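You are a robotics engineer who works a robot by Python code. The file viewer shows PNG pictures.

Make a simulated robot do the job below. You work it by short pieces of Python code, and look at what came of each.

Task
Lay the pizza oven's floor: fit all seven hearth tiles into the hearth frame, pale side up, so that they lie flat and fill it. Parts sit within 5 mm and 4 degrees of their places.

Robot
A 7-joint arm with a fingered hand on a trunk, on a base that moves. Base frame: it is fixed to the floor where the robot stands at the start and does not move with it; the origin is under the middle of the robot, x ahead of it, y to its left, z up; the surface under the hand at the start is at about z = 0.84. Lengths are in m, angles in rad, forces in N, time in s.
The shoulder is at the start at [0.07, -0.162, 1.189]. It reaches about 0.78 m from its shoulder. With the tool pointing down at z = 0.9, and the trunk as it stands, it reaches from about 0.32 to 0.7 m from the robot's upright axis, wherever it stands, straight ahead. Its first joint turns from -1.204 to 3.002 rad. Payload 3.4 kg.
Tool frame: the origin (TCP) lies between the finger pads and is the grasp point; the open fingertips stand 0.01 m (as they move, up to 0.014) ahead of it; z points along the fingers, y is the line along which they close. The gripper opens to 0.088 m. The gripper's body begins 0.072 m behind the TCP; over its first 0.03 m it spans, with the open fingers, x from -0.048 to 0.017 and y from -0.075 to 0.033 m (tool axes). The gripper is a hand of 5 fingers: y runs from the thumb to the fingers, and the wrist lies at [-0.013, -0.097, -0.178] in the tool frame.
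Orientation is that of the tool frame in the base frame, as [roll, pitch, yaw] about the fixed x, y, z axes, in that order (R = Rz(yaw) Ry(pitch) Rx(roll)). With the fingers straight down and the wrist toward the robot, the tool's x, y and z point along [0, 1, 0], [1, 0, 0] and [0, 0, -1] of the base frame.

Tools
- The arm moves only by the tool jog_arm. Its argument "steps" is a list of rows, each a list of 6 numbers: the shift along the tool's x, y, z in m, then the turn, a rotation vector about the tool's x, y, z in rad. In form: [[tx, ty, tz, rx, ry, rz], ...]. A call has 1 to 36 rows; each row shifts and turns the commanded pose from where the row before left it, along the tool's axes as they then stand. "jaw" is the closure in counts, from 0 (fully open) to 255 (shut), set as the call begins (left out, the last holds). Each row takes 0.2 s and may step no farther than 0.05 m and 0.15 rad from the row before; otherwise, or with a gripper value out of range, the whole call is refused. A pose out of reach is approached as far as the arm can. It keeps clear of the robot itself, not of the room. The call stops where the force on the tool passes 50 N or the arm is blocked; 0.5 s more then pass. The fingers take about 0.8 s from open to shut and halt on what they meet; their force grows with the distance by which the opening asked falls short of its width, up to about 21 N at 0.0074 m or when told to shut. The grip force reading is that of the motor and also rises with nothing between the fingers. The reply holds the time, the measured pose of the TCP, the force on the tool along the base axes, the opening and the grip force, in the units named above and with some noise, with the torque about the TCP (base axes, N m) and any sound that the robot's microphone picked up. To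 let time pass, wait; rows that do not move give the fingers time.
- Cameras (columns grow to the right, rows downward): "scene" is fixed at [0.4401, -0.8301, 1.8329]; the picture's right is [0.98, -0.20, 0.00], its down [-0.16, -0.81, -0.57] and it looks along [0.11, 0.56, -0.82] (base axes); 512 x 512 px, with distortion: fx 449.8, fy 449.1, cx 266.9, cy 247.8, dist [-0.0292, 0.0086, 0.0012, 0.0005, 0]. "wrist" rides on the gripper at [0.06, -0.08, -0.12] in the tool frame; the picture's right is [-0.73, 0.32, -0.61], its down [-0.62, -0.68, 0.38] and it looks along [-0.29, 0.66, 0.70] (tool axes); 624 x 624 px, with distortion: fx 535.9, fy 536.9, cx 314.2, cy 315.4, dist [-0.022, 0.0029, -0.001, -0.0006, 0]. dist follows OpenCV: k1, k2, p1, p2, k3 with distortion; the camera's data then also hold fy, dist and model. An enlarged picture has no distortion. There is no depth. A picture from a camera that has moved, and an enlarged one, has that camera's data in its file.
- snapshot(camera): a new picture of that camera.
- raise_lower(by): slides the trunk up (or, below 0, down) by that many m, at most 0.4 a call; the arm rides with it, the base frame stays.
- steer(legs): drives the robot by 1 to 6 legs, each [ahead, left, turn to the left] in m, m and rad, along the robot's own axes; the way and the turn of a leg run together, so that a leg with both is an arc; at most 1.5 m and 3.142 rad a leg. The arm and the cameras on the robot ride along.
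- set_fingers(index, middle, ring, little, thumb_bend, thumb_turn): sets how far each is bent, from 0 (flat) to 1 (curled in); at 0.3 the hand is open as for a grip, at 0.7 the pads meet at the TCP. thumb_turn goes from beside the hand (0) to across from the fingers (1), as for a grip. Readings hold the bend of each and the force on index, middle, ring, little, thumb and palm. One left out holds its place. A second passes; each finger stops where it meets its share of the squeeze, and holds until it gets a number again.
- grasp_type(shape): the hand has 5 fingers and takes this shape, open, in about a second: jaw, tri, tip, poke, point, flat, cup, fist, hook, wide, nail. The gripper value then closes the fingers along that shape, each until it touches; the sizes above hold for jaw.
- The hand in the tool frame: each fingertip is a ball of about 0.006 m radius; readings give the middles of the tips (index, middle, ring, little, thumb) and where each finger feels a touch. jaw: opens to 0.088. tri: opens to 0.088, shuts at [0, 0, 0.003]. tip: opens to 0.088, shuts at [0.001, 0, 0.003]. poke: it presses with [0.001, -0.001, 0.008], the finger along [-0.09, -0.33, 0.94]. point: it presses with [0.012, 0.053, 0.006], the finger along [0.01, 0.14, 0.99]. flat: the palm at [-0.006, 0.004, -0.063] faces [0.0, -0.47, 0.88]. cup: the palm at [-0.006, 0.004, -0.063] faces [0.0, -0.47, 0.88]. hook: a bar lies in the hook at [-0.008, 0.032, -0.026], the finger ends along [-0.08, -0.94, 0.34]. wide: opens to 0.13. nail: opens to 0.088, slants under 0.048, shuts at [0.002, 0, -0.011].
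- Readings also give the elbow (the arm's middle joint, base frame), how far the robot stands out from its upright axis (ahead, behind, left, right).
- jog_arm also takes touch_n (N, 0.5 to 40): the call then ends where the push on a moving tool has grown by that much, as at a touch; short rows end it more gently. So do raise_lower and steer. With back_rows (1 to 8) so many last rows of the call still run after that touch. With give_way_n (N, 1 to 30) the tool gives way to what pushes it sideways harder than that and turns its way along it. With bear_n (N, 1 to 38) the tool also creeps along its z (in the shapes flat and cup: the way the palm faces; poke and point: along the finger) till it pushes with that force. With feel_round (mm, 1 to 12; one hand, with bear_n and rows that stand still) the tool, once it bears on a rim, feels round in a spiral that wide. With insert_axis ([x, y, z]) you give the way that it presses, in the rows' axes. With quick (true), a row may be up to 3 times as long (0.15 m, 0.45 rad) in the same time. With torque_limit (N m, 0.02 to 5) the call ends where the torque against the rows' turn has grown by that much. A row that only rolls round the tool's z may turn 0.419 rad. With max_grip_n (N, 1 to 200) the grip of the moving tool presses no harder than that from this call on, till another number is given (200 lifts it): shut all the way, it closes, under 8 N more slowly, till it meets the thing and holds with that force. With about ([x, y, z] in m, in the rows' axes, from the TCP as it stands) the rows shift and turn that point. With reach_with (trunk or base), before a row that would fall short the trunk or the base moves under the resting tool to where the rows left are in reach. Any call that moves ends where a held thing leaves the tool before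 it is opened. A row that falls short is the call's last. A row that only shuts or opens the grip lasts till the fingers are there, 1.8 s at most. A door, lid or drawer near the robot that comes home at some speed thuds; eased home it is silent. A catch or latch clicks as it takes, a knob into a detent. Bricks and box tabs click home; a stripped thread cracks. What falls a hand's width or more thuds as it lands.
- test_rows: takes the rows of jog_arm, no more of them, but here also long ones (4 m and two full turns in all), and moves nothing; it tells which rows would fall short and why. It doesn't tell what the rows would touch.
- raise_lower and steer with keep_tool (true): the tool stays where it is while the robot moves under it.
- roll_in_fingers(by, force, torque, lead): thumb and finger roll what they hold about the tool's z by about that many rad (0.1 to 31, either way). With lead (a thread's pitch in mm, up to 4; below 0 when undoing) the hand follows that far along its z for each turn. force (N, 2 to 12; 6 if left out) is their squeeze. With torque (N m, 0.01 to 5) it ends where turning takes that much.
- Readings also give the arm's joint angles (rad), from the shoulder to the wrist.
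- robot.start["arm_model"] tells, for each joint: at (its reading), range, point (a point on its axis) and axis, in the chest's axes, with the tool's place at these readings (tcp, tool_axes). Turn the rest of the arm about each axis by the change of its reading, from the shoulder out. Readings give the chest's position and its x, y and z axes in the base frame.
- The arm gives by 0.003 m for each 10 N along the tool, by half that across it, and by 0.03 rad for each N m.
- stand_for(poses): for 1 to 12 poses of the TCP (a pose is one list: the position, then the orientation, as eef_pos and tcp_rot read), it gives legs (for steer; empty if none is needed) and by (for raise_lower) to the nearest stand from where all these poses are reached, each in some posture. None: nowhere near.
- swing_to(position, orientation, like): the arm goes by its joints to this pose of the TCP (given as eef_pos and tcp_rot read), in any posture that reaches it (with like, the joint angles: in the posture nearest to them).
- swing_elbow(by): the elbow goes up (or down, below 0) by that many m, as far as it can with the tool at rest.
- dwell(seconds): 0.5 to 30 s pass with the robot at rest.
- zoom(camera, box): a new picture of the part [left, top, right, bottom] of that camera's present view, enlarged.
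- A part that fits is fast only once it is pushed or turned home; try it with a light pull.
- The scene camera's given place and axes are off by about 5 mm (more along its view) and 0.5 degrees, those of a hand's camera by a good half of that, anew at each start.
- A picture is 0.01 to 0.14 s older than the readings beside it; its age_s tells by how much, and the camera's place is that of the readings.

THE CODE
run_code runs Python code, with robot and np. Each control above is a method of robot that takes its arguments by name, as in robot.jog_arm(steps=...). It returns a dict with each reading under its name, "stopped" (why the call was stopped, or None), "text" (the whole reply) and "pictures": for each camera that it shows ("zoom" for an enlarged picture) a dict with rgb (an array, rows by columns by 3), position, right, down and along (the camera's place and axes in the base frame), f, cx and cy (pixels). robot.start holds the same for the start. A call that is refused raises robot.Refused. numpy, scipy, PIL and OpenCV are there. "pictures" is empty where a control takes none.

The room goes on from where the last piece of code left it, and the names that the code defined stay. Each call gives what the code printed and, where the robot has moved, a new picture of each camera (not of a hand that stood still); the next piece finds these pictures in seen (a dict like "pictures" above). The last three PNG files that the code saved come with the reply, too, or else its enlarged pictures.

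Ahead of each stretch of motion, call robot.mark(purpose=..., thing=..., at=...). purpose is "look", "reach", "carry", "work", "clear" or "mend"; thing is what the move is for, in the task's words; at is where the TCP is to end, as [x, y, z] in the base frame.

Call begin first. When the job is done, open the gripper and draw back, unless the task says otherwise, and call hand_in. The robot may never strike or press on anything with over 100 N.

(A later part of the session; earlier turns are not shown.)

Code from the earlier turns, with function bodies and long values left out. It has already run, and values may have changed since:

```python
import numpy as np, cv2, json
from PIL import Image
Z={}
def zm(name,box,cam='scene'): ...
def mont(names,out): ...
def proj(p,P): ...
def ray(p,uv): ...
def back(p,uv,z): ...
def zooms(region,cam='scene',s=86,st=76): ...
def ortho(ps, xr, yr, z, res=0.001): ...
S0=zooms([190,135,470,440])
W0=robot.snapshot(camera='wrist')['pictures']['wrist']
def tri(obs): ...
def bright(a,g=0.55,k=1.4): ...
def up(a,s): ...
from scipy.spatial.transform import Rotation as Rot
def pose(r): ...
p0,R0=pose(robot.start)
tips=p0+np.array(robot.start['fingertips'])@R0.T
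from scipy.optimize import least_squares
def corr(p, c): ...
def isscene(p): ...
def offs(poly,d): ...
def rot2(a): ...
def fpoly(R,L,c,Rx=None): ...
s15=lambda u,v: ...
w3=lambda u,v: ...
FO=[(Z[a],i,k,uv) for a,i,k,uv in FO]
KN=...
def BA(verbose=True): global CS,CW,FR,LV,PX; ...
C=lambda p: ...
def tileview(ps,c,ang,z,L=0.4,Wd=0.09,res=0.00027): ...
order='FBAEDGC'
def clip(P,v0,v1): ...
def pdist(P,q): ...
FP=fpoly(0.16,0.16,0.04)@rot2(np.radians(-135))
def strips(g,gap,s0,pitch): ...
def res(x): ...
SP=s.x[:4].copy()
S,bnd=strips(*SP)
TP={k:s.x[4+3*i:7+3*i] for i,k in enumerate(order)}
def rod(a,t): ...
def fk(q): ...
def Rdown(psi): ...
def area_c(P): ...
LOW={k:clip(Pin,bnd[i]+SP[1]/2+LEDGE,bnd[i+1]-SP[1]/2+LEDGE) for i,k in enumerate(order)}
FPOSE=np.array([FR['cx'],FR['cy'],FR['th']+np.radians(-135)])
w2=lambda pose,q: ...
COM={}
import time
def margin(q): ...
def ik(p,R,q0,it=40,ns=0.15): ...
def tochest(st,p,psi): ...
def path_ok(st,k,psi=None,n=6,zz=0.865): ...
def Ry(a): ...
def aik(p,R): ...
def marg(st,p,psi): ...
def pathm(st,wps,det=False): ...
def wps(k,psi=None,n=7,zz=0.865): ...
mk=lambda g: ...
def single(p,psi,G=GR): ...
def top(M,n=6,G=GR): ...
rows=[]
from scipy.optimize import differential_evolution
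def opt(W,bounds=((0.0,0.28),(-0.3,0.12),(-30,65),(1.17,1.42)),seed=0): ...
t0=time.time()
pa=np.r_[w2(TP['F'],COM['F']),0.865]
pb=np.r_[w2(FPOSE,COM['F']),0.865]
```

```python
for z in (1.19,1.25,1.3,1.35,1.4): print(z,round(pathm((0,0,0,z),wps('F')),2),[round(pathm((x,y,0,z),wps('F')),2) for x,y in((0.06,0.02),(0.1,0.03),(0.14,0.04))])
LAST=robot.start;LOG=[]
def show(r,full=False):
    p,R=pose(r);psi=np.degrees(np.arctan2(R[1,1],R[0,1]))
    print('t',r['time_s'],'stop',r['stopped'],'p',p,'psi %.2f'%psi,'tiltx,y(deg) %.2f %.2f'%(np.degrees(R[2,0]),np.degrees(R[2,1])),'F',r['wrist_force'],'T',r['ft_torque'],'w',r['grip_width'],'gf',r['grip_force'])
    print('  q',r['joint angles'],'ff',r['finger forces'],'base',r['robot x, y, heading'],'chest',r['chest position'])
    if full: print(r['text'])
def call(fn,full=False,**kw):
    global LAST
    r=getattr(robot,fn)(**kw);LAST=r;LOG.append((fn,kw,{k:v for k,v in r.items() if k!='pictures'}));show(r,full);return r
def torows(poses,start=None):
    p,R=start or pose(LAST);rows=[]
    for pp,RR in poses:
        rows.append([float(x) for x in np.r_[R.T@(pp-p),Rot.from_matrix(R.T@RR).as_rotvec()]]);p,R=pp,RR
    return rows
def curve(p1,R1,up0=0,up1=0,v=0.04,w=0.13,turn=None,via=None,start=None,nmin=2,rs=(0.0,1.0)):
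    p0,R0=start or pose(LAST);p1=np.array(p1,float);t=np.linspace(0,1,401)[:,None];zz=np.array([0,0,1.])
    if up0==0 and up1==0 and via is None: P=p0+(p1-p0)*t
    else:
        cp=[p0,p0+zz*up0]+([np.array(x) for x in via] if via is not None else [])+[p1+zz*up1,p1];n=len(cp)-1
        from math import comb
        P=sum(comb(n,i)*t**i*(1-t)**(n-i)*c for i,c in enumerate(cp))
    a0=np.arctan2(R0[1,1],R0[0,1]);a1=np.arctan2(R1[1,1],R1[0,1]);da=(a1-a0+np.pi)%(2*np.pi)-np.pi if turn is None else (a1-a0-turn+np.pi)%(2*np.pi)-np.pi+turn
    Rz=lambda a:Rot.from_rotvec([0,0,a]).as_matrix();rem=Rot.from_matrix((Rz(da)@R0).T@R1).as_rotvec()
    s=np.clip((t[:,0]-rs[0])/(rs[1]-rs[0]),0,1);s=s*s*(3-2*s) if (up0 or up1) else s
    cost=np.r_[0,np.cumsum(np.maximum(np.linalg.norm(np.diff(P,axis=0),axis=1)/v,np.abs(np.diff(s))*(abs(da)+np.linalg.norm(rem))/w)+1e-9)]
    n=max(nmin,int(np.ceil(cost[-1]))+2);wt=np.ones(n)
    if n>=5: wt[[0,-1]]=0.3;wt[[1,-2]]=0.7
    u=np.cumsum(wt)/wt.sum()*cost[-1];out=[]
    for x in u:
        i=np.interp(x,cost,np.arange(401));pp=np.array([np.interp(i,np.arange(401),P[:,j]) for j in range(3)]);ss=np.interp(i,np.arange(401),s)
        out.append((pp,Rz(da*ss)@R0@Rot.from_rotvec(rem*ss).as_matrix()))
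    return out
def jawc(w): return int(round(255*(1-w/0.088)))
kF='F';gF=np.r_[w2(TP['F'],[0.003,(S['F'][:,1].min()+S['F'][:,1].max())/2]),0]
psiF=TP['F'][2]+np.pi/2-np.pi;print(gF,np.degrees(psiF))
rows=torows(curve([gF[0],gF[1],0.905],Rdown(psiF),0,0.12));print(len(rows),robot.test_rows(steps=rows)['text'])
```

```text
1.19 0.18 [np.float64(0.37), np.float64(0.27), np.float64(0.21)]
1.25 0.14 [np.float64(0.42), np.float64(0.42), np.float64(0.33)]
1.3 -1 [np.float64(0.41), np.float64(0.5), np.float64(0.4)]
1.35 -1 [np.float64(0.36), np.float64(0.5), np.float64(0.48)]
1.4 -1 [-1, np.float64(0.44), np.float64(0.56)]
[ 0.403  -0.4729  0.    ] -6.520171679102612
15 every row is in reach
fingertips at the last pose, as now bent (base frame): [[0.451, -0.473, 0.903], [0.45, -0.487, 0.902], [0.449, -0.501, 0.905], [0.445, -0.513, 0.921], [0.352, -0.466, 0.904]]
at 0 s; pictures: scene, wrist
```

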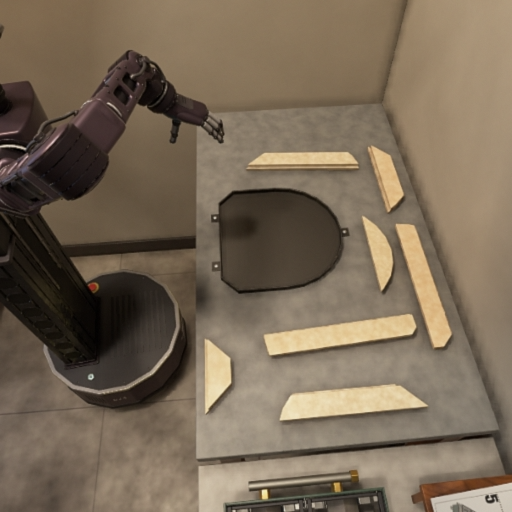

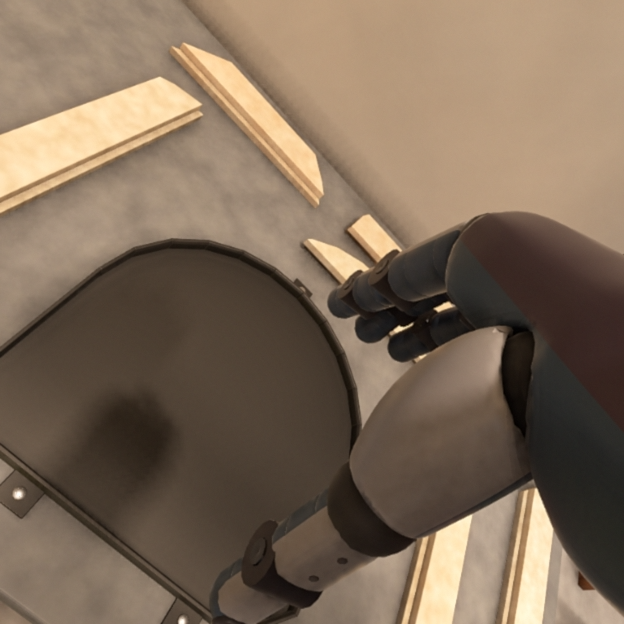

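```python
robot.mark(purpose='reach',thing='first hearth tile (corner trapezoid)',at=[float(gF[0]),float(gF[1]),0.864])
r=call('jog_arm',full=True,steps=rows,jaw=jawc(0.066))
```

```text
t 3.5 stop None p [ 0.3983 -0.473   0.905 ] psi -6.63 tiltx,y(deg) -0.23 -0.03 F [-1.2, -0.1, 0.7] T [0.0, -0.01, -0.02] w 0.0661 gf 0.0
  q [1.899, 1.726, -2.222, 1.799, 1.213, -0.646, 0.363] ff [0.0, 0.0, 0.1, 0.0, 0.1, 0.0] base [0.0048, -0.0003, -0.001] chest [0.0001, -0.0024, 1.1905]
time_s: 3.5
eef_pos: [0.3983, -0.473, 0.905]
tcp_rot: [-3.141, 0.004, 1.455]
wrist_force: [-1.2, -0.1, 0.7]
ft_torque: [0.0, -0.01, -0.02]
grip_width: 0.0661
grip_force: 0.0
shape: jaw
bend: [0.4, 0.4, 0.4, 0.41, 0.4, 0.99]
finger forces: [0.0, 0.0, 0.1, 0.0, 0.1, 0.0]
fingertips: [[0.0051, 0.0394, 0.0033], [-0.0091, 0.0386, 0.0031], [-0.0233, 0.0401, 0.001], [-0.0346, 0.0401, -0.0132], [0.0004, -0.0407, 0.0023]]
joint angles: [1.899, 1.726, -2.222, 1.799, 1.213, -0.646, 0.363]
elbow: [0.0534, -0.47, 1.1653]
joints allow a turn about the tool's z of: [1.396, -1.571]
trunk travel left (down, up): [-0.675, 0.265]
robot x, y, heading: [0.0048, -0.0003, -0.001]
stands out: [0.459, 0.261, 0.261, 0.542]
chest position: [0.0001, -0.0024, 1.1905]
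chest axes: [[1.0, 0.0, 0.0002], [0.0, 1.0, 0.0027], [-0.0002, -0.0027, 1.0]]
at 4 s; pictures: scene, wrist
```

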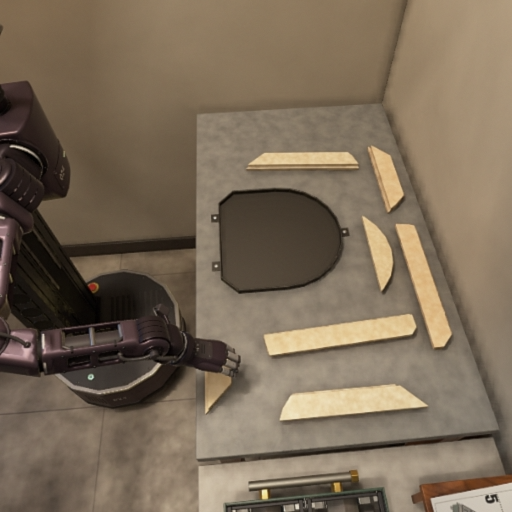

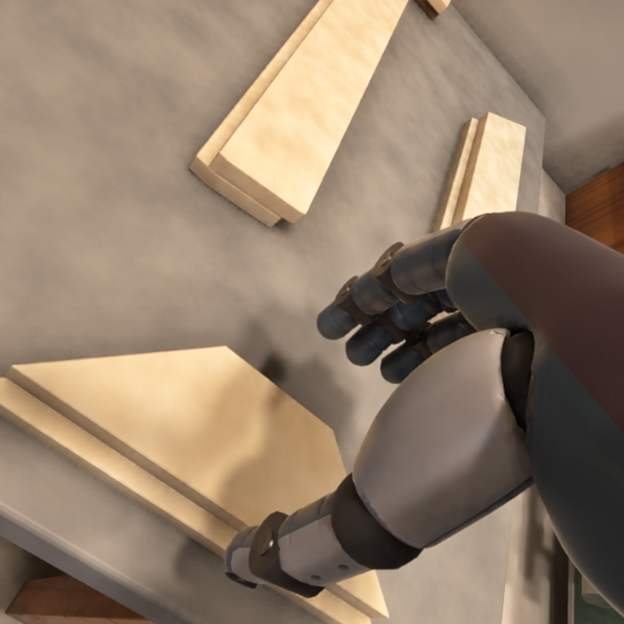

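```python
TH=0.0205;HL=0.0098;HU=0.0105   # thickness, ledge top, overhang underside
def Tm(pose2,z):
    M=np.eye(4);M[:2,:2]=rot2(pose2[2]);M[:2,3]=pose2[:2];M[2,3]=z;return M
def tile_edges(k):
    E=[]
    for P,z0,z1,nm in((S[k],HU,TH,'U'),(LOW[k],0,HL,'L')):
        for a,b in zip(P,np.roll(P,-1,0)):
            E+=[(np.r_[a,z1],np.r_[b,z1],nm+'t'),(np.r_[a,z0],np.r_[b,z0],nm+'b'),(np.r_[a,z0],np.r_[a,z1],nm+'v')]
    return E
def planes(P,z0,z1):
    A=np.sign(np.sum(P[:,0]*np.roll(P[:,1],-1)-P[:,1]*np.roll(P[:,0],-1)));e=np.roll(P,-1,0)-P;e/=np.linalg.norm(e,axis=1)[:,None]
    n=np.stack([e[:,1],-e[:,0],0*e[:,0]],1)*A;d=(n[:,:2]*P).sum(1)
    return np.vstack([n,[0,0,1],[0,0,-1]]),np.r_[d,z1,-z0]
def hidden(o,X,bodies,eps=0.0003):
    hid=np.zeros(len(X),bool)
    for k,M in bodies.items():
        oo=(o-M[:3,3])@M[:3,:3];D=(X-M[:3,3])@M[:3,:3]-oo
        for P,z0,z1 in((S[k],HL,TH),(LOW[k],0,HL+0.0006)):
            n,d=planes(P,z0,z1);num=(d-eps)-n@oo;den=D@n.T
            with np.errstate(all='ignore'): t=num/den
            tin=np.where(den<0,t,-np.inf).max(1);tout=np.where(den>0,t,np.inf).min(1)
            hid|=(np.maximum(tin,0)<np.minimum(tout,1))
    return hid
def samples(k,step=0.003,kinds=None):
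    X=[];D=[];N=[]
    for a,b,nm in tile_edges(k):
        if kinds and nm not in kinds: continue
        L=np.linalg.norm(b-a);n=max(1,int(L/step))
        for t in (np.arange(n)+.5)/n: X.append(a+(b-a)*t);D.append((b-a)/L);N.append(nm)
    return np.array(X),np.array(D),np.array(N)
ap=lambda M,X:X@M[:3,:3].T+M[:3,3]
BOD={k:Tm(TP[k],LV['top']-TH) for k in order}
def frame_pts(step=0.002):
    pf=fpoly(FR['R'],FR['L'],FR['c'],FR['Rx']);X=[]
    for P,z in((pf,FR['zf']),(offs(pf,FR['w']),FR['zt'])):
        P=P@rot2(FR['th']).T+[FR['cx'],FR['cy']]
        for a,b in zip(P,np.roll(P,-1,0)):
            n=int(np.linalg.norm(b-a)/step);X+=[np.r_[a+(b-a)*t,z] for t in np.arange(n)/n]
    return np.array(X)
def overlay(p,name=None,s=2,bodies=None,extra=None,r=None,g=1.0):
    q=C(p);im=up(p['rgb'] if g==1 else bright(p['rgb'],g,1.25),s).copy();bodies=bodies or BOD
    def dots(X,col):
        X=X[(X-q['position'])@q['along']>0.03]
        for u in proj(q,X)*s+(s-1)/2:
            if 0<=u[0]<im.shape[1]-1 and 0<=u[1]<im.shape[0]-1: im[int(round(u[1]-.5)):int(round(u[1]-.5))+2,int(round(u[0]-.5)):int(round(u[0]-.5))+2]=col
    for k,M in bodies.items():
        X=ap(M,samples(k,0.002)[0]);dots(X[~hidden(q['position'],X,bodies)],(255,0,0))
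    X=frame_pts();dots(X[~hidden(q['position'],X,bodies)],(0,255,255))
    if extra is not None: dots(extra,(0,255,0))
    if r is not None:
        pp,RR=pose(r)
        for t in pp+np.array(r['fingertips'])@RR.T:
            cv2.circle(im,tuple(int(round(x)) for x in proj(q,t)*s+(s-1)/2),int(0.006*q['f']/((t-q['position'])@q['along'])*s),(0,255,0),1)
    if name: Image.fromarray(im).save(name)
    return im
W1=seen['wrist'];overlay(W1,'a1.png',r=LAST);print({k:v for k,v in W1.items() if k!='rgb'})
pp,RR=pose(LAST);print(RR.T@(W1['position']-pp),RR.T@W1['along'],R0.T@(W0['position']-p0),R0.T@W0['along'])
```

```text
{'position': array([ 0.3268, -0.4053,  1.0251]), 'right': array([ 0.2373, -0.7562,  0.6098]), 'down': array([-0.7495, -0.5419, -0.3803]), 'along': array([ 0.6181, -0.3668, -0.6953]), 'f': 535.9, 'cx': 314.2, 'cy': 315.4, 'fy': 536.9, 'dist': array([-0.022 ,  0.0029, -0.001 , -0.0006,  0.    ]), 'model': 'radial', 'age_s': 0.043}
[ 0.0585 -0.0789 -0.1203] [-0.2901  0.6568  0.6961] [ 0.0596 -0.0805 -0.1207] [-0.2907  0.656   0.6965]
at 4 s; pictures: a1.png
```

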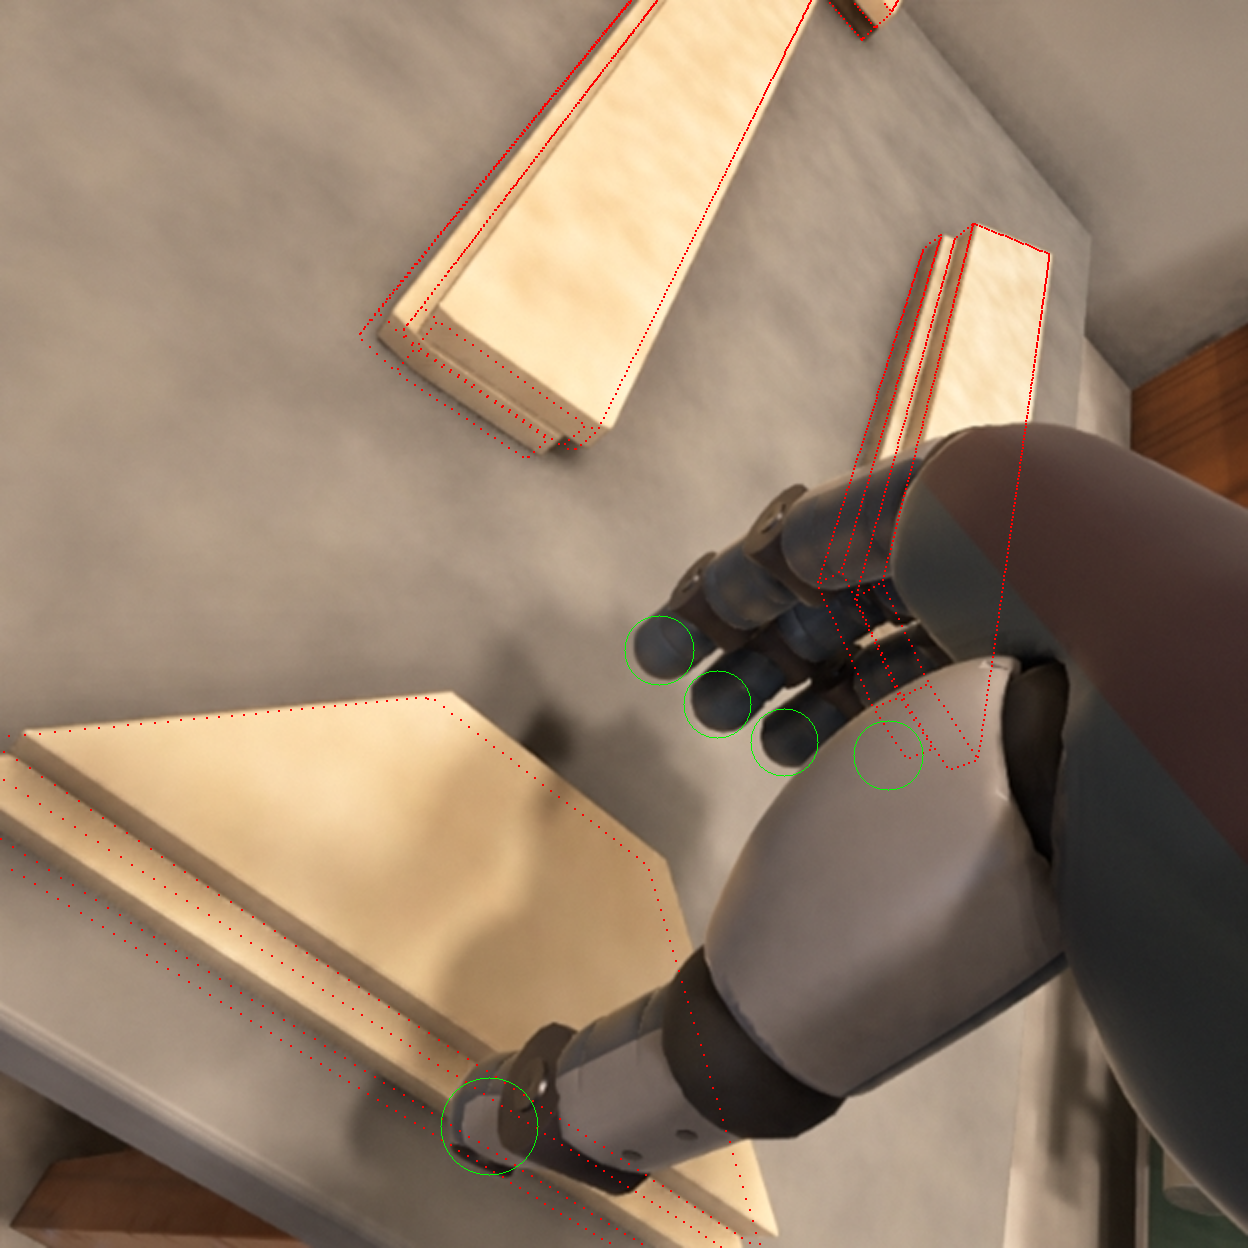

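```python
for i in range(4):
    r=robot.snapshot(camera='wrist');print({k:v for k,v in r.items() if k in('eef_pos','tcp_rot','time_s')},r['pictures']['wrist']['position'],r['pictures']['wrist']['along'])
from scipy.ndimage import map_coordinates,gaussian_filter1d
SHP=dict(g=SP[0],gap=SP[1],s0=SP[2],pitch=SP[3],ledge=0.007,TH=0.0205,HL=0.0098)
def shapes(h):
    P=offs(FP,-h['g']);b=[-1]+[h['s0']+h['pitch']*i for i in range(6)]+[1]
    return ({k:clip(P,b[i]+h['gap']/2,b[i+1]-h['gap']/2) for i,k in enumerate(order)},
            {k:clip(P,b[i]+h['gap']/2+h['ledge'],b[i+1]-h['gap']/2+h['ledge']) for i,k in enumerate(order)})
def model_samples(k,step):
    out=[]
    for li,P in enumerate((S[k],LOW[k])):
        n=len(P)
        for i in range(n):
            a,b=P[i],P[(i+1)%n];L=np.linalg.norm(b-a)
            if L<0.006: continue
            if li==1 and not(k!='C' and abs(a[1]-b[1])<1e-6 and abs(a[1]-P[:,1].max())<1e-6): continue
            m=max(1,int((L-0.003)/step))
            for t in 0.0015/L+(np.arange(m)+.5)/m*(1-0.003/L): out.append((li,i,t))
    return np.array(out)
def sample_xyz(k,sm,SS,LL,h):
    X=np.zeros((len(sm),3));N=np.zeros((len(sm),3))
    for li,P,z in((0,SS[k],h['TH']),(1,LL[k],h['HL'])):
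        m=sm[:,0]==li;i=sm[m,1].astype(int);a=P[i];b=P[(i+1)%len(P)];X[m,:2]=a+(b-a)*sm[m,2:3];X[m,2]=z
        e=b-a;e/=np.linalg.norm(e,axis=1)[:,None];sg=np.sign(np.sum(P[:,0]*np.roll(P[:,1],-1)-P[:,1]*np.roll(P[:,0],-1)));N[m,0]=e[:,1]*sg;N[m,1]=-e[:,0]*sg
    return X,N
def prep(p):
    if 'L' not in p:
        a=p['rgb'].astype(np.float32);p['L']=cv2.GaussianBlur(np.log(0.45*a[...,0]+0.4*a[...,1]+0.15*a[...,2]+10),(0,0),0.7)
        b=cv2.GaussianBlur(a,(0,0),1.0);p['Tc']=((b[...,0]-b[...,2])/(b[...,0]+1)>0.2)&(b[...,0]>140)&(b[...,1]>105)
    return p
def match(p,q,X,N,rng,minc=0.03):
    # X world pts on edges, N outward normals (world). returns mask, found uv, image normals, px per m
    prep(p);h,w=p['L'].shape;dep=(X-q['position'])@q['along'];ok=dep>0.03
    up_=np.array([0,0,1.]);Tn=np.cross(up_,N);u=proj(q,X);t=proj(q,X+Tn*1e-4)-u;t/=np.linalg.norm(t,axis=1)[:,None]+1e-12
    n=np.stack([t[:,1],-t[:,0]],1);o=proj(q,X+N*1e-4)-u;n*=np.sign((n*o).sum(1))[:,None];sc=q['f']/np.maximum(dep,0.03)
    ok&=(u[:,0]>8)&(u[:,0]<w-9)&(u[:,1]>8)&(u[:,1]<h-9)
    c=(X-q['position']);ok&=(c@q['along'])/np.linalg.norm(c,axis=1)>0.7
    uv=u.copy()
    for i in np.where(ok)[0]:
        Rr=max(2.0,rng*sc[i]);s=np.arange(-Rr-1.5,Rr+1.51,0.25);pts=u[i]+s[:,None]*n[i]
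        pr=np.array([map_coordinates(p['L'],[(pts+j*t[i])[:,1],(pts+j*t[i])[:,0]],order=1,mode='nearest') for j in(-2,-1,0,1,2)])
        g=-gaussian_filter1d(pr.mean(0),2,order=1)*4;gi=g[6:-6];mx=gi.max()
        pk=[j+6 for j in range(1,len(gi)-1) if gi[j]>=gi[j-1] and gi[j]>gi[j+1] and gi[j]>max(minc,0.35*mx)]
        if not pk: ok[i]=False;continue
        j=min(pk,key=lambda j:abs(s[j]));d=0.5*(g[j-1]-g[j+1])/(g[j-1]-2*g[j]+g[j+1]-1e-12);uv[i]=u[i]+(s[j]+0.25*d)*n[i]
        a=np.round(uv[i]-3*n[i]).astype(int)
        if not(0<=a[0]<w and 0<=a[1]<h and p['Tc'][a[1],a[0]]): ok[i]=False;continue
        gs=-gaussian_filter1d(pr[[0,4]],2,order=1,axis=1)[:,j]*4
        if gs.min()<0.6*g[j]: ok[i]=False
    return ok,uv,n,sc
# views: pics, tiles present (name->pose key), wrist-view id
POS={k:np.array(TP[k]) for k in order};LEVEL={k:'tab' for k in order};SHAPE={k:k for k in order}
VIEWS=[dict(pics=S0,tiles=list(order),id=None,step=0.008),dict(pics=[W0],tiles=list(order),id='w0',step=0.008),dict(pics=[W1],tiles=list(order),id='w1',step=0.004)]
VID={}
for n in ('wA','wB1','wB2','wC','wF1','wE','wf2','wf3','wf4','wf5'): VID[id(Z[n])]='w0'
DV={};ZT=LV['top']-0.0205
def vcam(p,vid,cs=None,cw=None,dv=None):
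    cs=CS if cs is None else cs;cw=CW if cw is None else cw;dv=DV if dv is None else dv
    return corr(p,cs) if isscene(p) else corr(p,cw+(dv[vid] if vid in dv else 0))
def zof(key,zt=None,zf=None): return (ZT if zt is None else zt) if LEVEL[key]=='tab' else (FR['zf'] if zf is None else zf)
def bodies_of(keys): return {SHAPE[k]:Tm(POS[k],zof(k)) for k in keys}
def rematch(v,rng):
    v['m']=[];B=bodies_of(v['tiles']);Bh=dict(B);Bh.update(v.get('occ',{}))
    for p in v['pics']:
        q=vcam(p,v['id'])
        for key in v['tiles']:
            k=SHAPE[key];sm=model_samples(k,v['step']);X,N=sample_xyz(k,sm,S,LOW,SHP);M=B[k];X=ap(M,X);N=N@M[:3,:3].T
            u=proj(q,X);vis=(u>0).all(1)&(u<p['rgb'].shape[0]).all(1)
            if not vis.any(): continue
            vis&=~hidden(q['position'],X,Bh)
            if not vis.any(): continue
            ok,uv,n,sc=match(p,q,X[vis],N[vis],rng)
            if ok.sum()>1: v['m'].append((p,key,sm[vis][ok],uv[ok],n[ok],sc[ok]))
FRK='cx cy th R L c Rx w zf zt'.split();SHK=['g','gap','s0','pitch','ledge','TH','HL']
SH0=dict(SHP);ZOBS=[]
def GBA(verbose=True):
    global CS,CW,FR,SHP,S,LOW,ZT,DV,TH,HL,FPOSE,BOD
    keys=sorted({m[1] for v in VIEWS for m in v['m']});vids=sorted({v['id'] for v in VIEWS if v['id']})
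    x0=np.r_[CS,CW,[FR[k] for k in FRK],[SHP[k] for k in SHK],ZT,np.ravel([POS[k] for k in keys]),np.ravel([DV.get(i,np.zeros(6)) for i in vids])]
    def unp(x):
        o=30+3*len(keys)
        return x[:6],x[6:12],dict(zip(FRK,x[12:22])),dict(zip(SHK,x[22:29])),x[29],dict(zip(keys,x[30:o].reshape(-1,3))),dict(zip(vids,x[o:].reshape(-1,6)))
    shc={}
    def res(x,det=False):
        cs,cw,fr,h,zt,pos,dv=unp(x);kk=tuple(h.values())
        if kk not in shc: shc[kk]=(shapes(h),{})
        (SS,LL),xc=shc[kk];cache={}
        def cam(p,vid):
            if id(p) not in cache: cache[id(p)]=vcam(p,vid,cs,cw,dv)
            return cache[id(p)]
        def e(p,P,uv,s):
            q=cam(p,VID.get(id(p)));d=(P-q['position'])@q['along'];return (proj(q,P)-uv)*d/q['f']/s
        r=[cs[:3]/0.005,cs[3:]/0.007,cw[:3]/0.003,cw[3:]/0.005,[(h[k]-SH0[k])/0.001 for k in SHK],[(fr['zf']-zt-0.004)/0.001,(fr['R']-0.16)/0.0003,(fr['Rx']-0.16)/0.0003,(fr['L']-0.16)/0.0003]]
        for i in vids: r+=[dv[i][:3]/0.0008,dv[i][3:]/0.002]
        for k in keys: r.append((pos[k]-POS[k])/0.05)
        for f,z,s in ZOBS: r.append([(f(zt,fr,h)-z)/s])
        pf=fpoly(fr['R'],fr['L'],fr['c'],fr['Rx']);po=offs(pf,fr['w']);M=rot2(fr['th']);pf=pf@M.T+[fr['cx'],fr['cy']];po=po@M.T+[fr['cx'],fr['cy']]
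        for p,i,k,uv in FO: r.append(e(p,np.r_[pf[i],fr['zf']] if k=='f' else np.r_[po[i],fr['zt']],uv,0.0004))
        for p,P,uv,s in KN: r.append(e(p,P,uv,s))
        D={}
        for vi,v in enumerate(VIEWS):
            for m in v['m']:
                p,key,sm,uv,n,sc=m
                if id(m) not in xc: xc[id(m)]=sample_xyz(SHAPE[key],sm,SS,LL,h)[0]
                X=ap(Tm(pos[key],zof(key,zt,fr['zf'])),xc[id(m)]);d=((proj(cam(p,v['id']),X)-uv)*n).sum(1)/sc
                r.append(d/np.maximum(0.0006,0.8/sc));D.setdefault((vi,key),[]).extend(d)
        return D if det else np.concatenate(r)
    s=least_squares(res,x0,x_scale=1e-3,loss='soft_l1',f_scale=0.8,max_nfev=12,diff_step=None)
    CS,CW,FR,SHP,ZT,pos,DV=unp(s.x);POS.update(pos);S,LOW=shapes(SHP);TH,HL=SHP['TH'],SHP['HL']
    FPOSE=np.array([FR['cx'],FR['cy'],FR['th']+np.radians(-135)]);BOD=bodies_of(NOW)
    if verbose:
        sd=np.sqrt(np.diag(np.linalg.inv(s.jac.T@s.jac)))
        print('CS',CS,'CW',CW);print({k:round(float(v),4) for k,v in FR.items()});print({k:round(float(v),4) for k,v in SHP.items()},'ZT',ZT,'sd',sd[29],sd[12:14])
        print({k:np.round(v*1000,1).tolist() for k,v in DV.items()})
        print({k:(len(d),round(1000*float(np.median(np.abs(d))),2)) for k,d in res(s.x,True).items()})
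NOW=list(order)
t0=time.time()
for rng in (0.005,0.003,0.0015):
    for v in VIEWS: rematch(v,rng)
    GBA(rng<0.002);print(time.time()-t0)
C=lambda p: vcam(p,VID.get(id(p)))
VID[id(W1)]='w1';VID[id(W0)]='w0'
overlay(W1,'a1.png',r=LAST);print(POS)
```

```text
{} [ 0.3268 -0.4053  1.0251] [ 0.6181 -0.3668 -0.6953]
{} [ 0.3268 -0.4053  1.0251] [ 0.6181 -0.3668 -0.6953]
{} [ 0.3268 -0.4053  1.0251] [ 0.6181 -0.3668 -0.6953]
{} [ 0.3268 -0.4053  1.0251] [ 0.6181 -0.3668 -0.6953]
10.356596946716309
15.983332395553589
CS [ 0.0053 -0.0029  0.0013 -0.0043 -0.0045 -0.0016] CW [-0.0021 -0.002  -0.002   0.0056 -0.0058 -0.0013]
{'cx': 0.6183, 'cy': -0.1333, 'th': -0.1087, 'R': 0.16, 'L': 0.16, 'c': 0.0402, 'Rx': 0.1601, 'w': 0.0046, 'zf': 0.8466, 'zt': 0.859}
{'g': 0.0008, 'gap': 0.0012, 's0': -0.1455, 'pitch': 0.0502, 'ledge': 0.0072, 'TH': 0.0206, 'HL': 0.0093} ZT 0.842237226018159 sd 0.001300299235623355 [0.0008 0.001 ]
{'w0': [0.3, 0.0, 0.4, -0.5, 0.9, -0.5], 'w1': [-0.3, 0.0, -2.5, 0.9, -1.4, 0.4]}
{(0, 'A'): (145, 0.1), (0, 'B'): (98, 0.09), (0, 'C'): (60, 0.03), (0, 'D'): (166, 0.04), (0, 'F'): (67, 0.06), (0, 'E'): (119, 0.07), (0, 'G'): (119, 0.06), (1, 'B'): (98, 0.3), (1, 'A'): (99, 0.14), (1, 'E'): (31, 0.12), (1, 'D'): (21, 0.41), (1, 'G'): (40, 0.16), (1, 'C'): (18, 0.21), (2, 'F'): (89, 0.08), (2, 'E'): (169, 0.07), (2, 'G'): (125, 0.06)}
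22.808590173721313
{'F': array([ 0.2343, -0.46  ,  1.4621]), 'B': array([0.8551, 0.0245, 1.4641]), 'A': array([ 0.7434,  0.0566, -3.3278]), 'E': array([ 0.6759, -0.4262, -0.0455]), 'D': array([ 0.9079, -0.3223, -1.6762]), 'G': array([ 0.654 , -0.6777, -0.1062]), 'C': array([ 0.7311, -0.2258, -1.6818])}
at 4 s; pictures: a1.png
```

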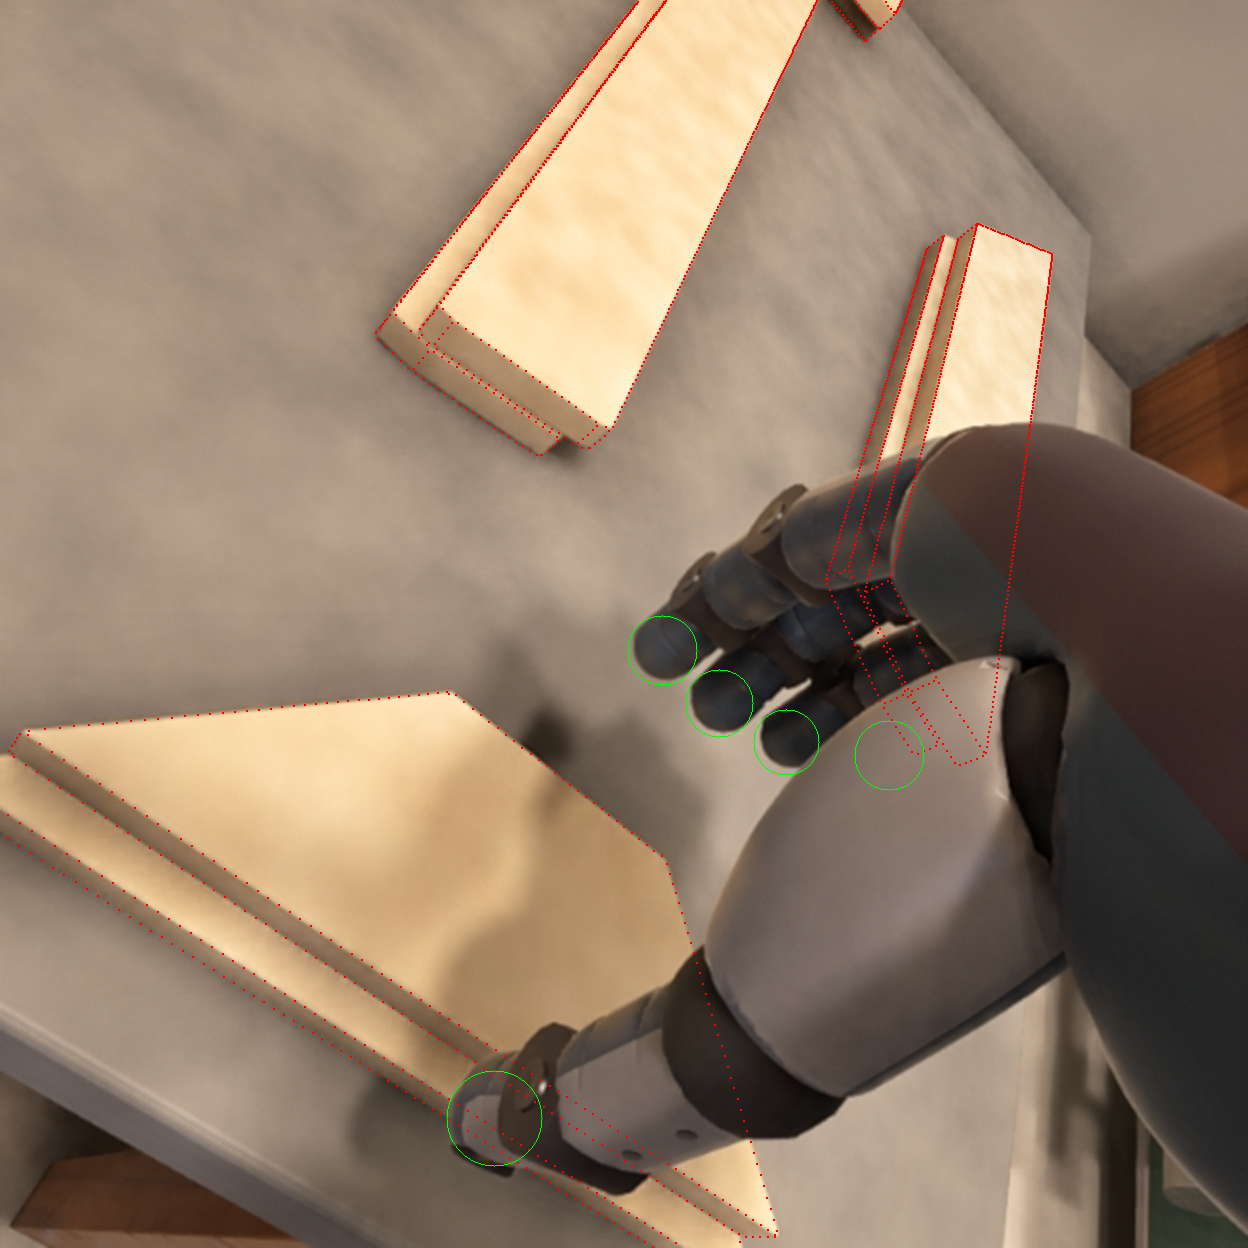

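```python
print(robot.test_rows(steps=[[0,0,0,0,0,0]])['text'])
pp,RR=pose(LAST);print(pp+np.array(LAST['fingertips'])@RR.T)
r=call('dwell',seconds=0.5);w=robot.snapshot(camera='wrist')['pictures']['wrist'];print(w['position'],w['along'],w['right'],r['fingertips'],r['tcp_rot'])
pp,RR=pose(LAST);print(RR.T@(w['position']-pp),RR.T@w['along'])
```

```text
every row is in reach
fingertips at the last pose, as now bent (base frame): [[0.441, -0.472, 0.902], [0.439, -0.486, 0.902], [0.439, -0.5, 0.905], [0.437, -0.511, 0.918], [0.362, -0.468, 0.902]]
[[ 0.438  -0.4725  0.9017]
 [ 0.4356 -0.4865  0.9019]
 [ 0.4354 -0.5008  0.9041]
 [ 0.4341 -0.5119  0.9183]
 [ 0.3579 -0.4679  0.9027]]
t 4.1 stop None p [ 0.399  -0.4729  0.9041] psi -6.63 tiltx,y(deg) -0.23 -0.03 F [-0.1, -0.4, 0.3] T [0.01, -0.02, 0.0] w 0.0661 gf 0.0
  q [1.901, 1.724, -2.222, 1.801, 1.21, -0.648, 0.368] ff [0.1, 0.0, 0.0, 0.0, 0.0, 0.0] base [0.0048, -0.0003, -0.001] chest [0.0002, -0.0023, 1.1904]
[ 0.3259 -0.4051  1.0241] [ 0.6189 -0.3657 -0.6952] [ 0.2374 -0.7566  0.6093] [[0.0051, 0.0394, 0.0033], [-0.0091, 0.0386, 0.0031], [-0.0233, 0.0401, 0.001], [-0.0346, 0.0401, -0.0132], [0.0004, -0.0407, 0.0023]] [-3.141, 0.004, 1.455]
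[ 0.0584 -0.0805 -0.1202] [-0.289   0.6574  0.696 ]
at 4 s; pictures: scene, wrist
```

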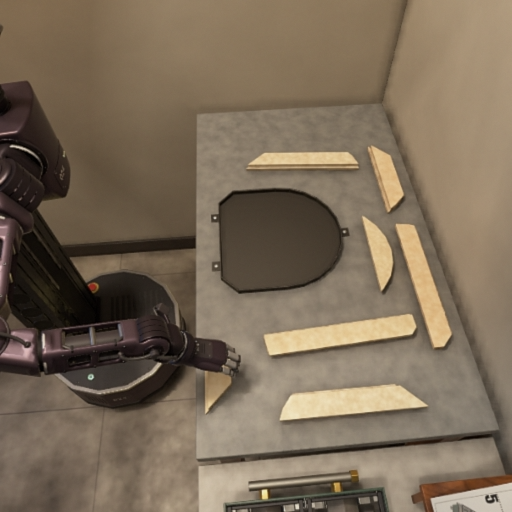

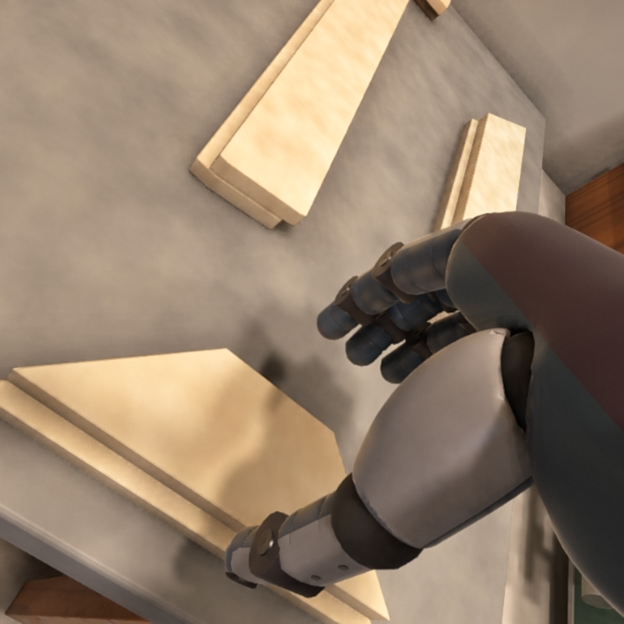

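```python
W1b=seen['wrist']
zm('wt2',[305,290,415,400],'wrist');zm('wth2',[205,505,315,615],'wrist');zm('hand2',[190,325,260,395])
Image.fromarray(np.hstack([bright(Z[n]['rgb'],0.7,1.3) for n in ['wt2','wth2']])).save('a1.png')
overlay(Z['hand2'],'a2.png',r=LAST,g=0.7)
```

```text
wt2 {'position': array([ 0.3259, -0.4051,  1.0241]), 'right': array([ 0.2374, -0.7566,  0.6093]), 'down': array([-0.7488, -0.5422, -0.3813]), 'along': array([ 0.6189, -0.3657, -0.6952]), 'f': 3034.7, 'cx': 52.0, 'cy': 144.0, 'age_s': 0.018, 'rgb': (624, 624, 3)}
wth2 {'position': array([ 0.3259, -0.4051,  1.0241]), 'right': array([ 0.2374, -0.7566,  0.6093]), 'down': array([-0.7488, -0.5422, -0.3813]), 'along': array([ 0.6189, -0.3657, -0.6952]), 'f': 2990.5, 'cx': 616.4, 'cy': -1060.2, 'age_s': 0.018, 'rgb': (624, 624, 3)}
hand2 {'position': array([ 0.4401, -0.8301,  1.8329]), 'right': array([ 0.9803, -0.1974,  0.    ]), 'down': array([-0.1624, -0.8063, -0.5688]), 'along': array([ 0.1123,  0.5576, -0.8225]), 'f': 3266.2, 'cx': 561.0, 'cy': -561.5, 'age_s': 0.033, 'rgb': (512, 512, 3)}
at 4 s; pictures: hand2.png, a1.png, a2.png
```

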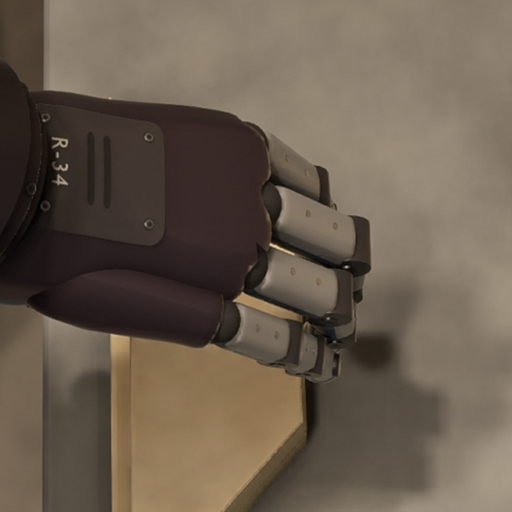

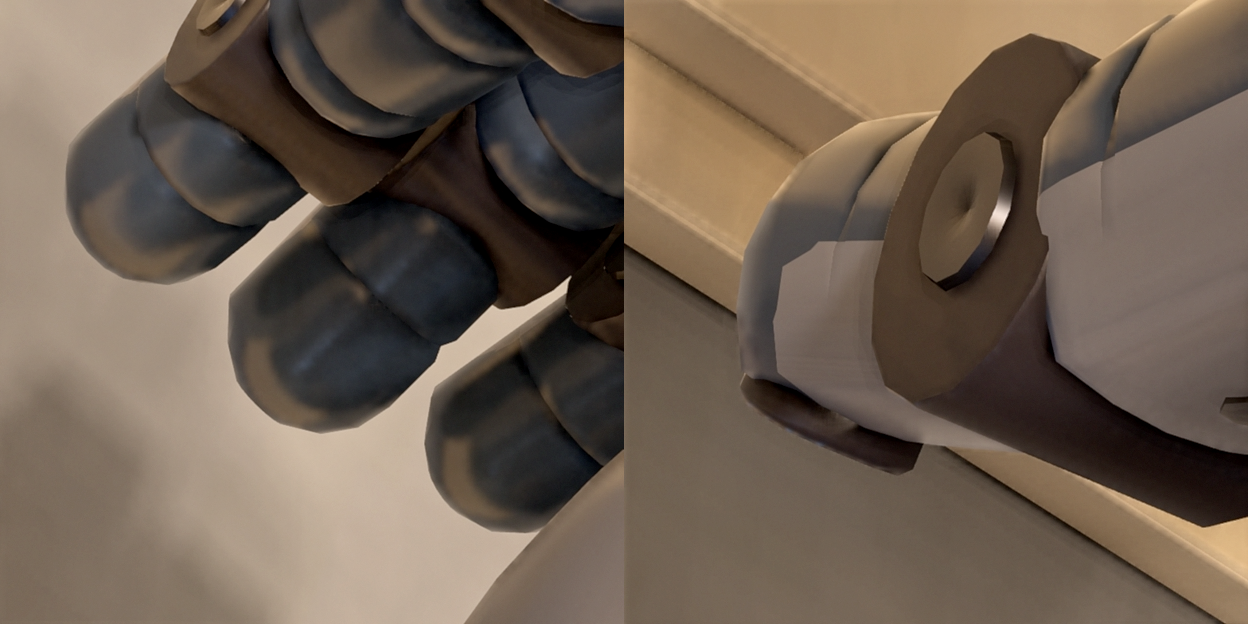

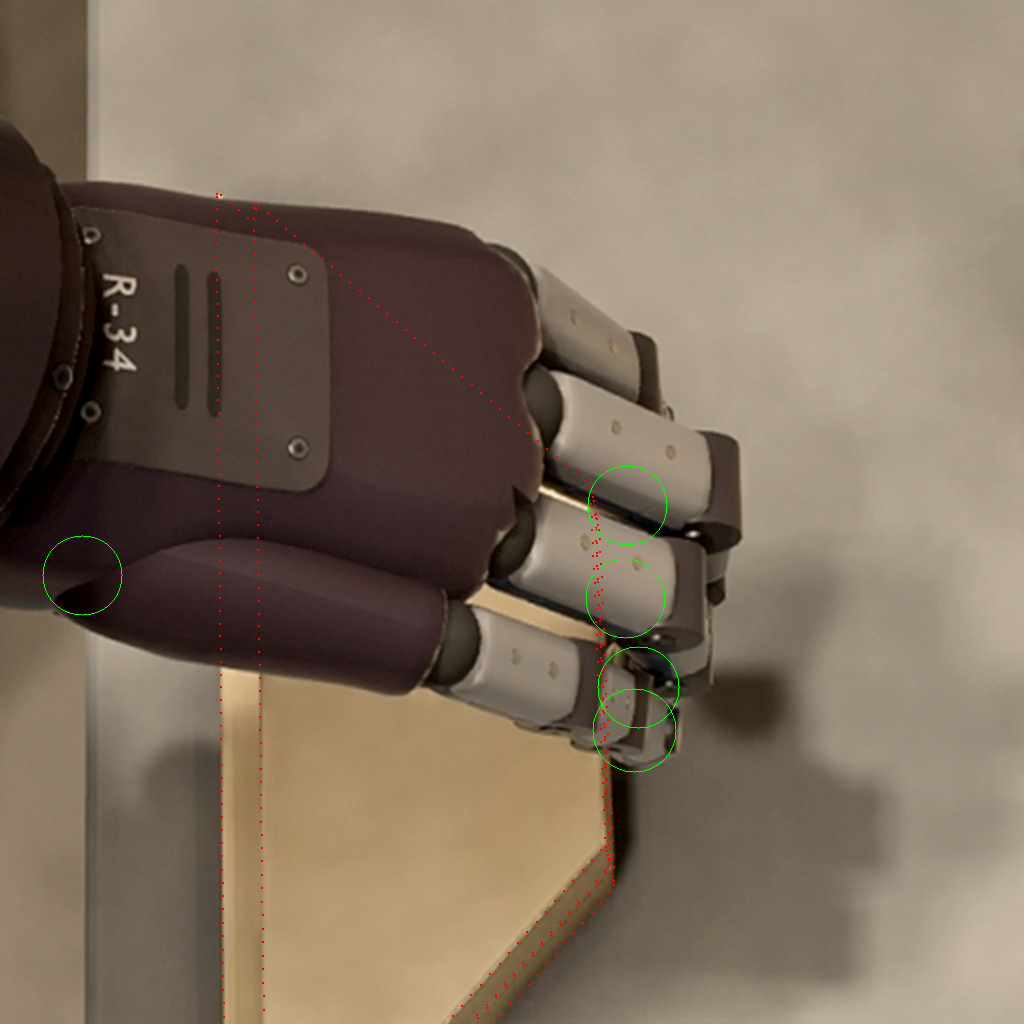

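```python
def camT(p):
    M=np.eye(4);U,_,Vt=np.linalg.svd(np.array([p['right'],p['down'],p['along']]).T);M[:3,:3]=U@Vt;M[:3,3]=p['position'];return M
def toolT(r):
    M=np.eye(4);M[:3,3],M[:3,:3]=pose(r);return M
inv=np.linalg.inv
Rs=[(inv(toolT(r))@camT(w))[:3,:3] for r,w in((robot.start,W0),(LOG[0][2],W1),(LOG[1][2],W1b))]
TCT=np.eye(4);TCT[:3,:3]=Rot.from_matrix(Rs).mean().as_matrix();TCT[:3,3]=[0.06,-0.08,-0.12];print(TCT)
def handpt(p,t): return ap(camT(p)@inv(TCT),np.array(t))
f0=robot.start['fingertips'];f1=LAST['fingertips']
for n in('wt','wth','wt2','wth2'): VID.pop(id(Z[n]),None)
KN=[(Z['wt'],handpt(Z['wt'],f0[0]),(160,183),0.0007),(Z['wt'],handpt(Z['wt'],f0[1]),(313,326),0.0007),(Z['wt'],handpt(Z['wt'],f0[2]),(497,436),0.0007),(Z['wth'],handpt(Z['wth'],f0[4]),(328,465),0.001),
(Z['wt2'],handpt(Z['wt2'],f1[0]),(163,187),0.0006),(Z['wt2'],handpt(Z['wt2'],f1[1]),(324,337),0.0006),(Z['wt2'],handpt(Z['wt2'],f1[2]),(518,439),0.0006),(Z['wth2'],handpt(Z['wth2'],f1[4]),(258,295),0.001),
(Z['hand'],tips[4],(94.3,347.5),0.0013),(Z['hand'],tips[2],(413,348),0.0015),(Z['hand2'],ap(toolT(LAST),np.array(f1[3])),(318.5,366),0.0013)]
def prep(p):
    if 'L2' not in p:
        a=p['rgb'].astype(np.float32);p['L']=p['L2']=cv2.GaussianBlur((0.45*a[...,0]+0.4*a[...,1]+0.15*a[...,2])/190,(0,0),0.7)
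        b=cv2.GaussianBlur(a,(0,0),1.0);p['Tc']=((b[...,0]-b[...,2])/(b[...,0]+1)>0.2)&(b[...,0]>125)&(b[...,1]>95)
    return p
VIEWS.append(dict(pics=[W1b],tiles=list(order),id='w1b',step=0.004));VID[id(W1b)]='w1b'
for rng in (0.002,0.0012):
    for v in VIEWS: rematch(v,rng)
    GBA(rng<0.0015)
for p,P,uv,s in KN:
    q=C(p);print(np.round((proj(q,P)-uv)*((P-q['position'])@q['along'])/q['f']*1000,1),end=' ')
def tool_from_cam(q): return camT(q)@inv(camT(corr(dict(position=TCT[:3,3],right=TCT[:3,0],down=TCT[:3,1],along=TCT[:3,2]),CW)))
M=tool_from_cam(C(W1b));print('\n',M,LAST['eef_pos'])
print('tips in tile frame',ap(inv(BOD['F'])@M,np.array(f1)),S['F'])
```

```text
[[-0.7263 -0.6233 -0.2899  0.06  ]
 [ 0.3228 -0.6816  0.6567 -0.08  ]
 [-0.6069  0.3833  0.6962 -0.12  ]
 [ 0.      0.      0.      1.    ]]
CS [ 0.005  -0.0019  0.0012 -0.0038 -0.0045 -0.0012] CW [-0.0019 -0.0015 -0.0034  0.0055 -0.006  -0.0007]
{'cx': 0.618, 'cy': -0.1336, 'th': -0.1091, 'R': 0.16, 'L': 0.16, 'c': 0.0402, 'Rx': 0.1601, 'w': 0.0047, 'zf': 0.8462, 'zt': 0.8585}
{'g': 0.0008, 'gap': 0.0013, 's0': -0.1455, 'pitch': 0.0502, 'ledge': 0.0072, 'TH': 0.0206, 'HL': 0.0093} ZT 0.8418170145900878 sd 0.0011212230462095776 [0.0008 0.0008]
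{'w0': [0.1, 0.0, 1.7, -0.5, 1.1, -0.9], 'w1': [-0.5, 0.2, -0.8, 1.1, -1.2, 0.3], 'w1b': [0.2, -1.5, -1.1, 0.4, -0.3, 0.4]}
{(0, 'A'): (145, 0.09), (0, 'B'): (98, 0.09), (0, 'C'): (60, 0.03), (0, 'D'): (166, 0.04), (0, 'F'): (67, 0.05), (0, 'E'): (142, 0.07), (0, 'G'): (119, 0.04), (1, 'B'): (98, 0.25), (1, 'A'): (99, 0.11), (1, 'E'): (31, 0.11), (1, 'D'): (21, 0.28), (1, 'G'): (40, 0.13), (1, 'C'): (17, 0.23), (2, 'F'): (90, 0.07), (2, 'E'): (170, 0.06), (2, 'G'): (125, 0.04), (3, 'F'): (89, 0.07), (3, 'E'): (168, 0.05), (3, 'G'): (124, 0.06)}
[-0.3  0. ] [ 0.7 -0.2] [-0.2  0.1] [ 1.9 -0.9] [-0.1  0. ] [0.1 0.1] [-0.3  0.5] [ 0.2 -0.1] [ 0.  -1.3] [ 0.1 -0.3] [-0.2 -0.9] 
 [[ 0.1147  0.9934  0.      0.399 ]
 [ 0.9934 -0.1147 -0.0027 -0.4732]
 [-0.0027  0.0003 -1.      0.9057]
 [ 0.      0.      0.      1.    ]] [0.399, -0.4729, 0.9041]
tips in tile frame [[ 0.0101 -0.205   0.0606]
 [-0.0041 -0.2041  0.0608]
 [-0.0183 -0.2055  0.063 ]
 [-0.0296 -0.2054  0.0772]
 [ 0.0058 -0.1248  0.0616]] [[ 0.079  -0.1461]
 [ 0.028  -0.1972]
 [-0.028  -0.1972]
 [-0.079  -0.1461]]
at 4 s; pictures: none, as the robot has not moved
```

```python
def locate(w,keys,rngs=(0.004,0.002,0.001),step=0.004,occ=None,prior=(0.002,0.004),verbose=True,dv0=None):
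    # pose of a wrist picture against resting tiles
    v=dict(pics=[w],tiles=list(keys),id='tmp',step=step,occ=occ or {});DV['tmp']=np.zeros(6) if dv0 is None else dv0
    for rng in rngs:
        rematch(v,rng);Xs=[ap(Tm(POS[m[1]],zof(m[1])),sample_xyz(SHAPE[m[1]],m[2],S,LOW,SHP)[0]) for m in v['m']]
        def res(d):
            q=corr(w,CW+d);return np.concatenate([d[:3]/prior[0],d[3:]/prior[1]]+[((proj(q,X)-m[3])*m[4]).sum(1)/m[5]/np.maximum(0.0006,0.8/m[5]) for X,m in zip(Xs,v['m'])])
        s=least_squares(res,DV['tmp'],x_scale=1e-3,loss='soft_l1',f_scale=0.8);DV['tmp']=s.x
    d=DV.pop('tmp');M=tool_from_cam(corr(w,CW+d))
    if verbose: print('locate dv',np.round(d*1000,1),'n',{m[1]:len(m[2]) for m in v['m']},'med',round(float(np.median(np.abs(s.fun[6:]))),2),'sd',np.round(1000*np.sqrt(np.diag(inv(s.jac.T@s.jac))),1),'tool',M[:3,3])
    return M,d
def vmid(k): return (S[k][:,1].min()+S[k][:,1].max())/2
def grasp_pose(k,sense,hz,du=0.003):
    # sense +1: tool y along the tile's n (fingers on the ledge side)
    psi=POS[k][2]+np.pi/2+(0 if sense>0 else np.pi);R=Rdown(psi)
    p=np.r_[w2(POS[k],[COM[k][0],vmid(k)]),ZT+hz]+R[:,0]*du
    return p,R
def go(p,R,M=None,jaw=None,extra=(),**kw):
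    ck={k:kw.pop(k) for k in list(kw) if k in('up0','up1','v','w','turn','via','nmin','rs')}
    st=pose(LAST) if M is None else (M[:3,3],M[:3,:3])
    rows=torows(curve(p,R,start=st,**ck),st)+list(extra)
    if jaw is not None: kw['jaw']=jaw
    return call('jog_arm',steps=rows,**kw)
p,R=grasp_pose('F',-1,0.0198);print(p)
r=go(p,R,M,up0=0.001,up1=0.03,v=0.012)
print(r['fingertips'])
w=robot.snapshot(camera='wrist')['pictures']['wrist'];M,d=locate(w,NOW);print(ap(inv(BOD['F'])@M,np.array(r['fingertips'])))
```

```text
[ 0.4048 -0.476   0.8616]
t 6.1 stop None p [ 0.409  -0.4757  0.8601] psi -6.12 tiltx,y(deg) -0.06 -0.09 F [0.1, 0.0, -0.4] T [0.01, 0.01, 0.0] w 0.0661 gf 0.1
  q [1.805, 1.604, -2.337, 1.688, 1.175, -0.431, 0.461] ff [0.0, 0.0, 0.1, 0.0, 0.0, 0.0] base [0.0048, -0.0003, -0.001] chest [0.0003, -0.0023, 1.1904]
[[0.0051, 0.0394, 0.0033], [-0.0091, 0.0386, 0.0031], [-0.0233, 0.0401, 0.001], [-0.0346, 0.0401, -0.0132], [0.0004, -0.0407, 0.0023]]
locate dv [ 0.  -0.5 -1.2  0.  -0.2  0.4] n {'F': 69, 'E': 96, 'G': 132} med 0.1 sd [0.3 0.2 0.2 1.  1.  1.1] tool [ 0.4084 -0.4764  0.8619]
[[ 0.0082 -0.2146  0.0168]
 [-0.0061 -0.2139  0.017 ]
 [-0.0202 -0.2154  0.0191]
 [-0.0315 -0.2154  0.0333]
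 [ 0.0032 -0.1345  0.0178]]
at 6 s; pictures: scene, wrist
```

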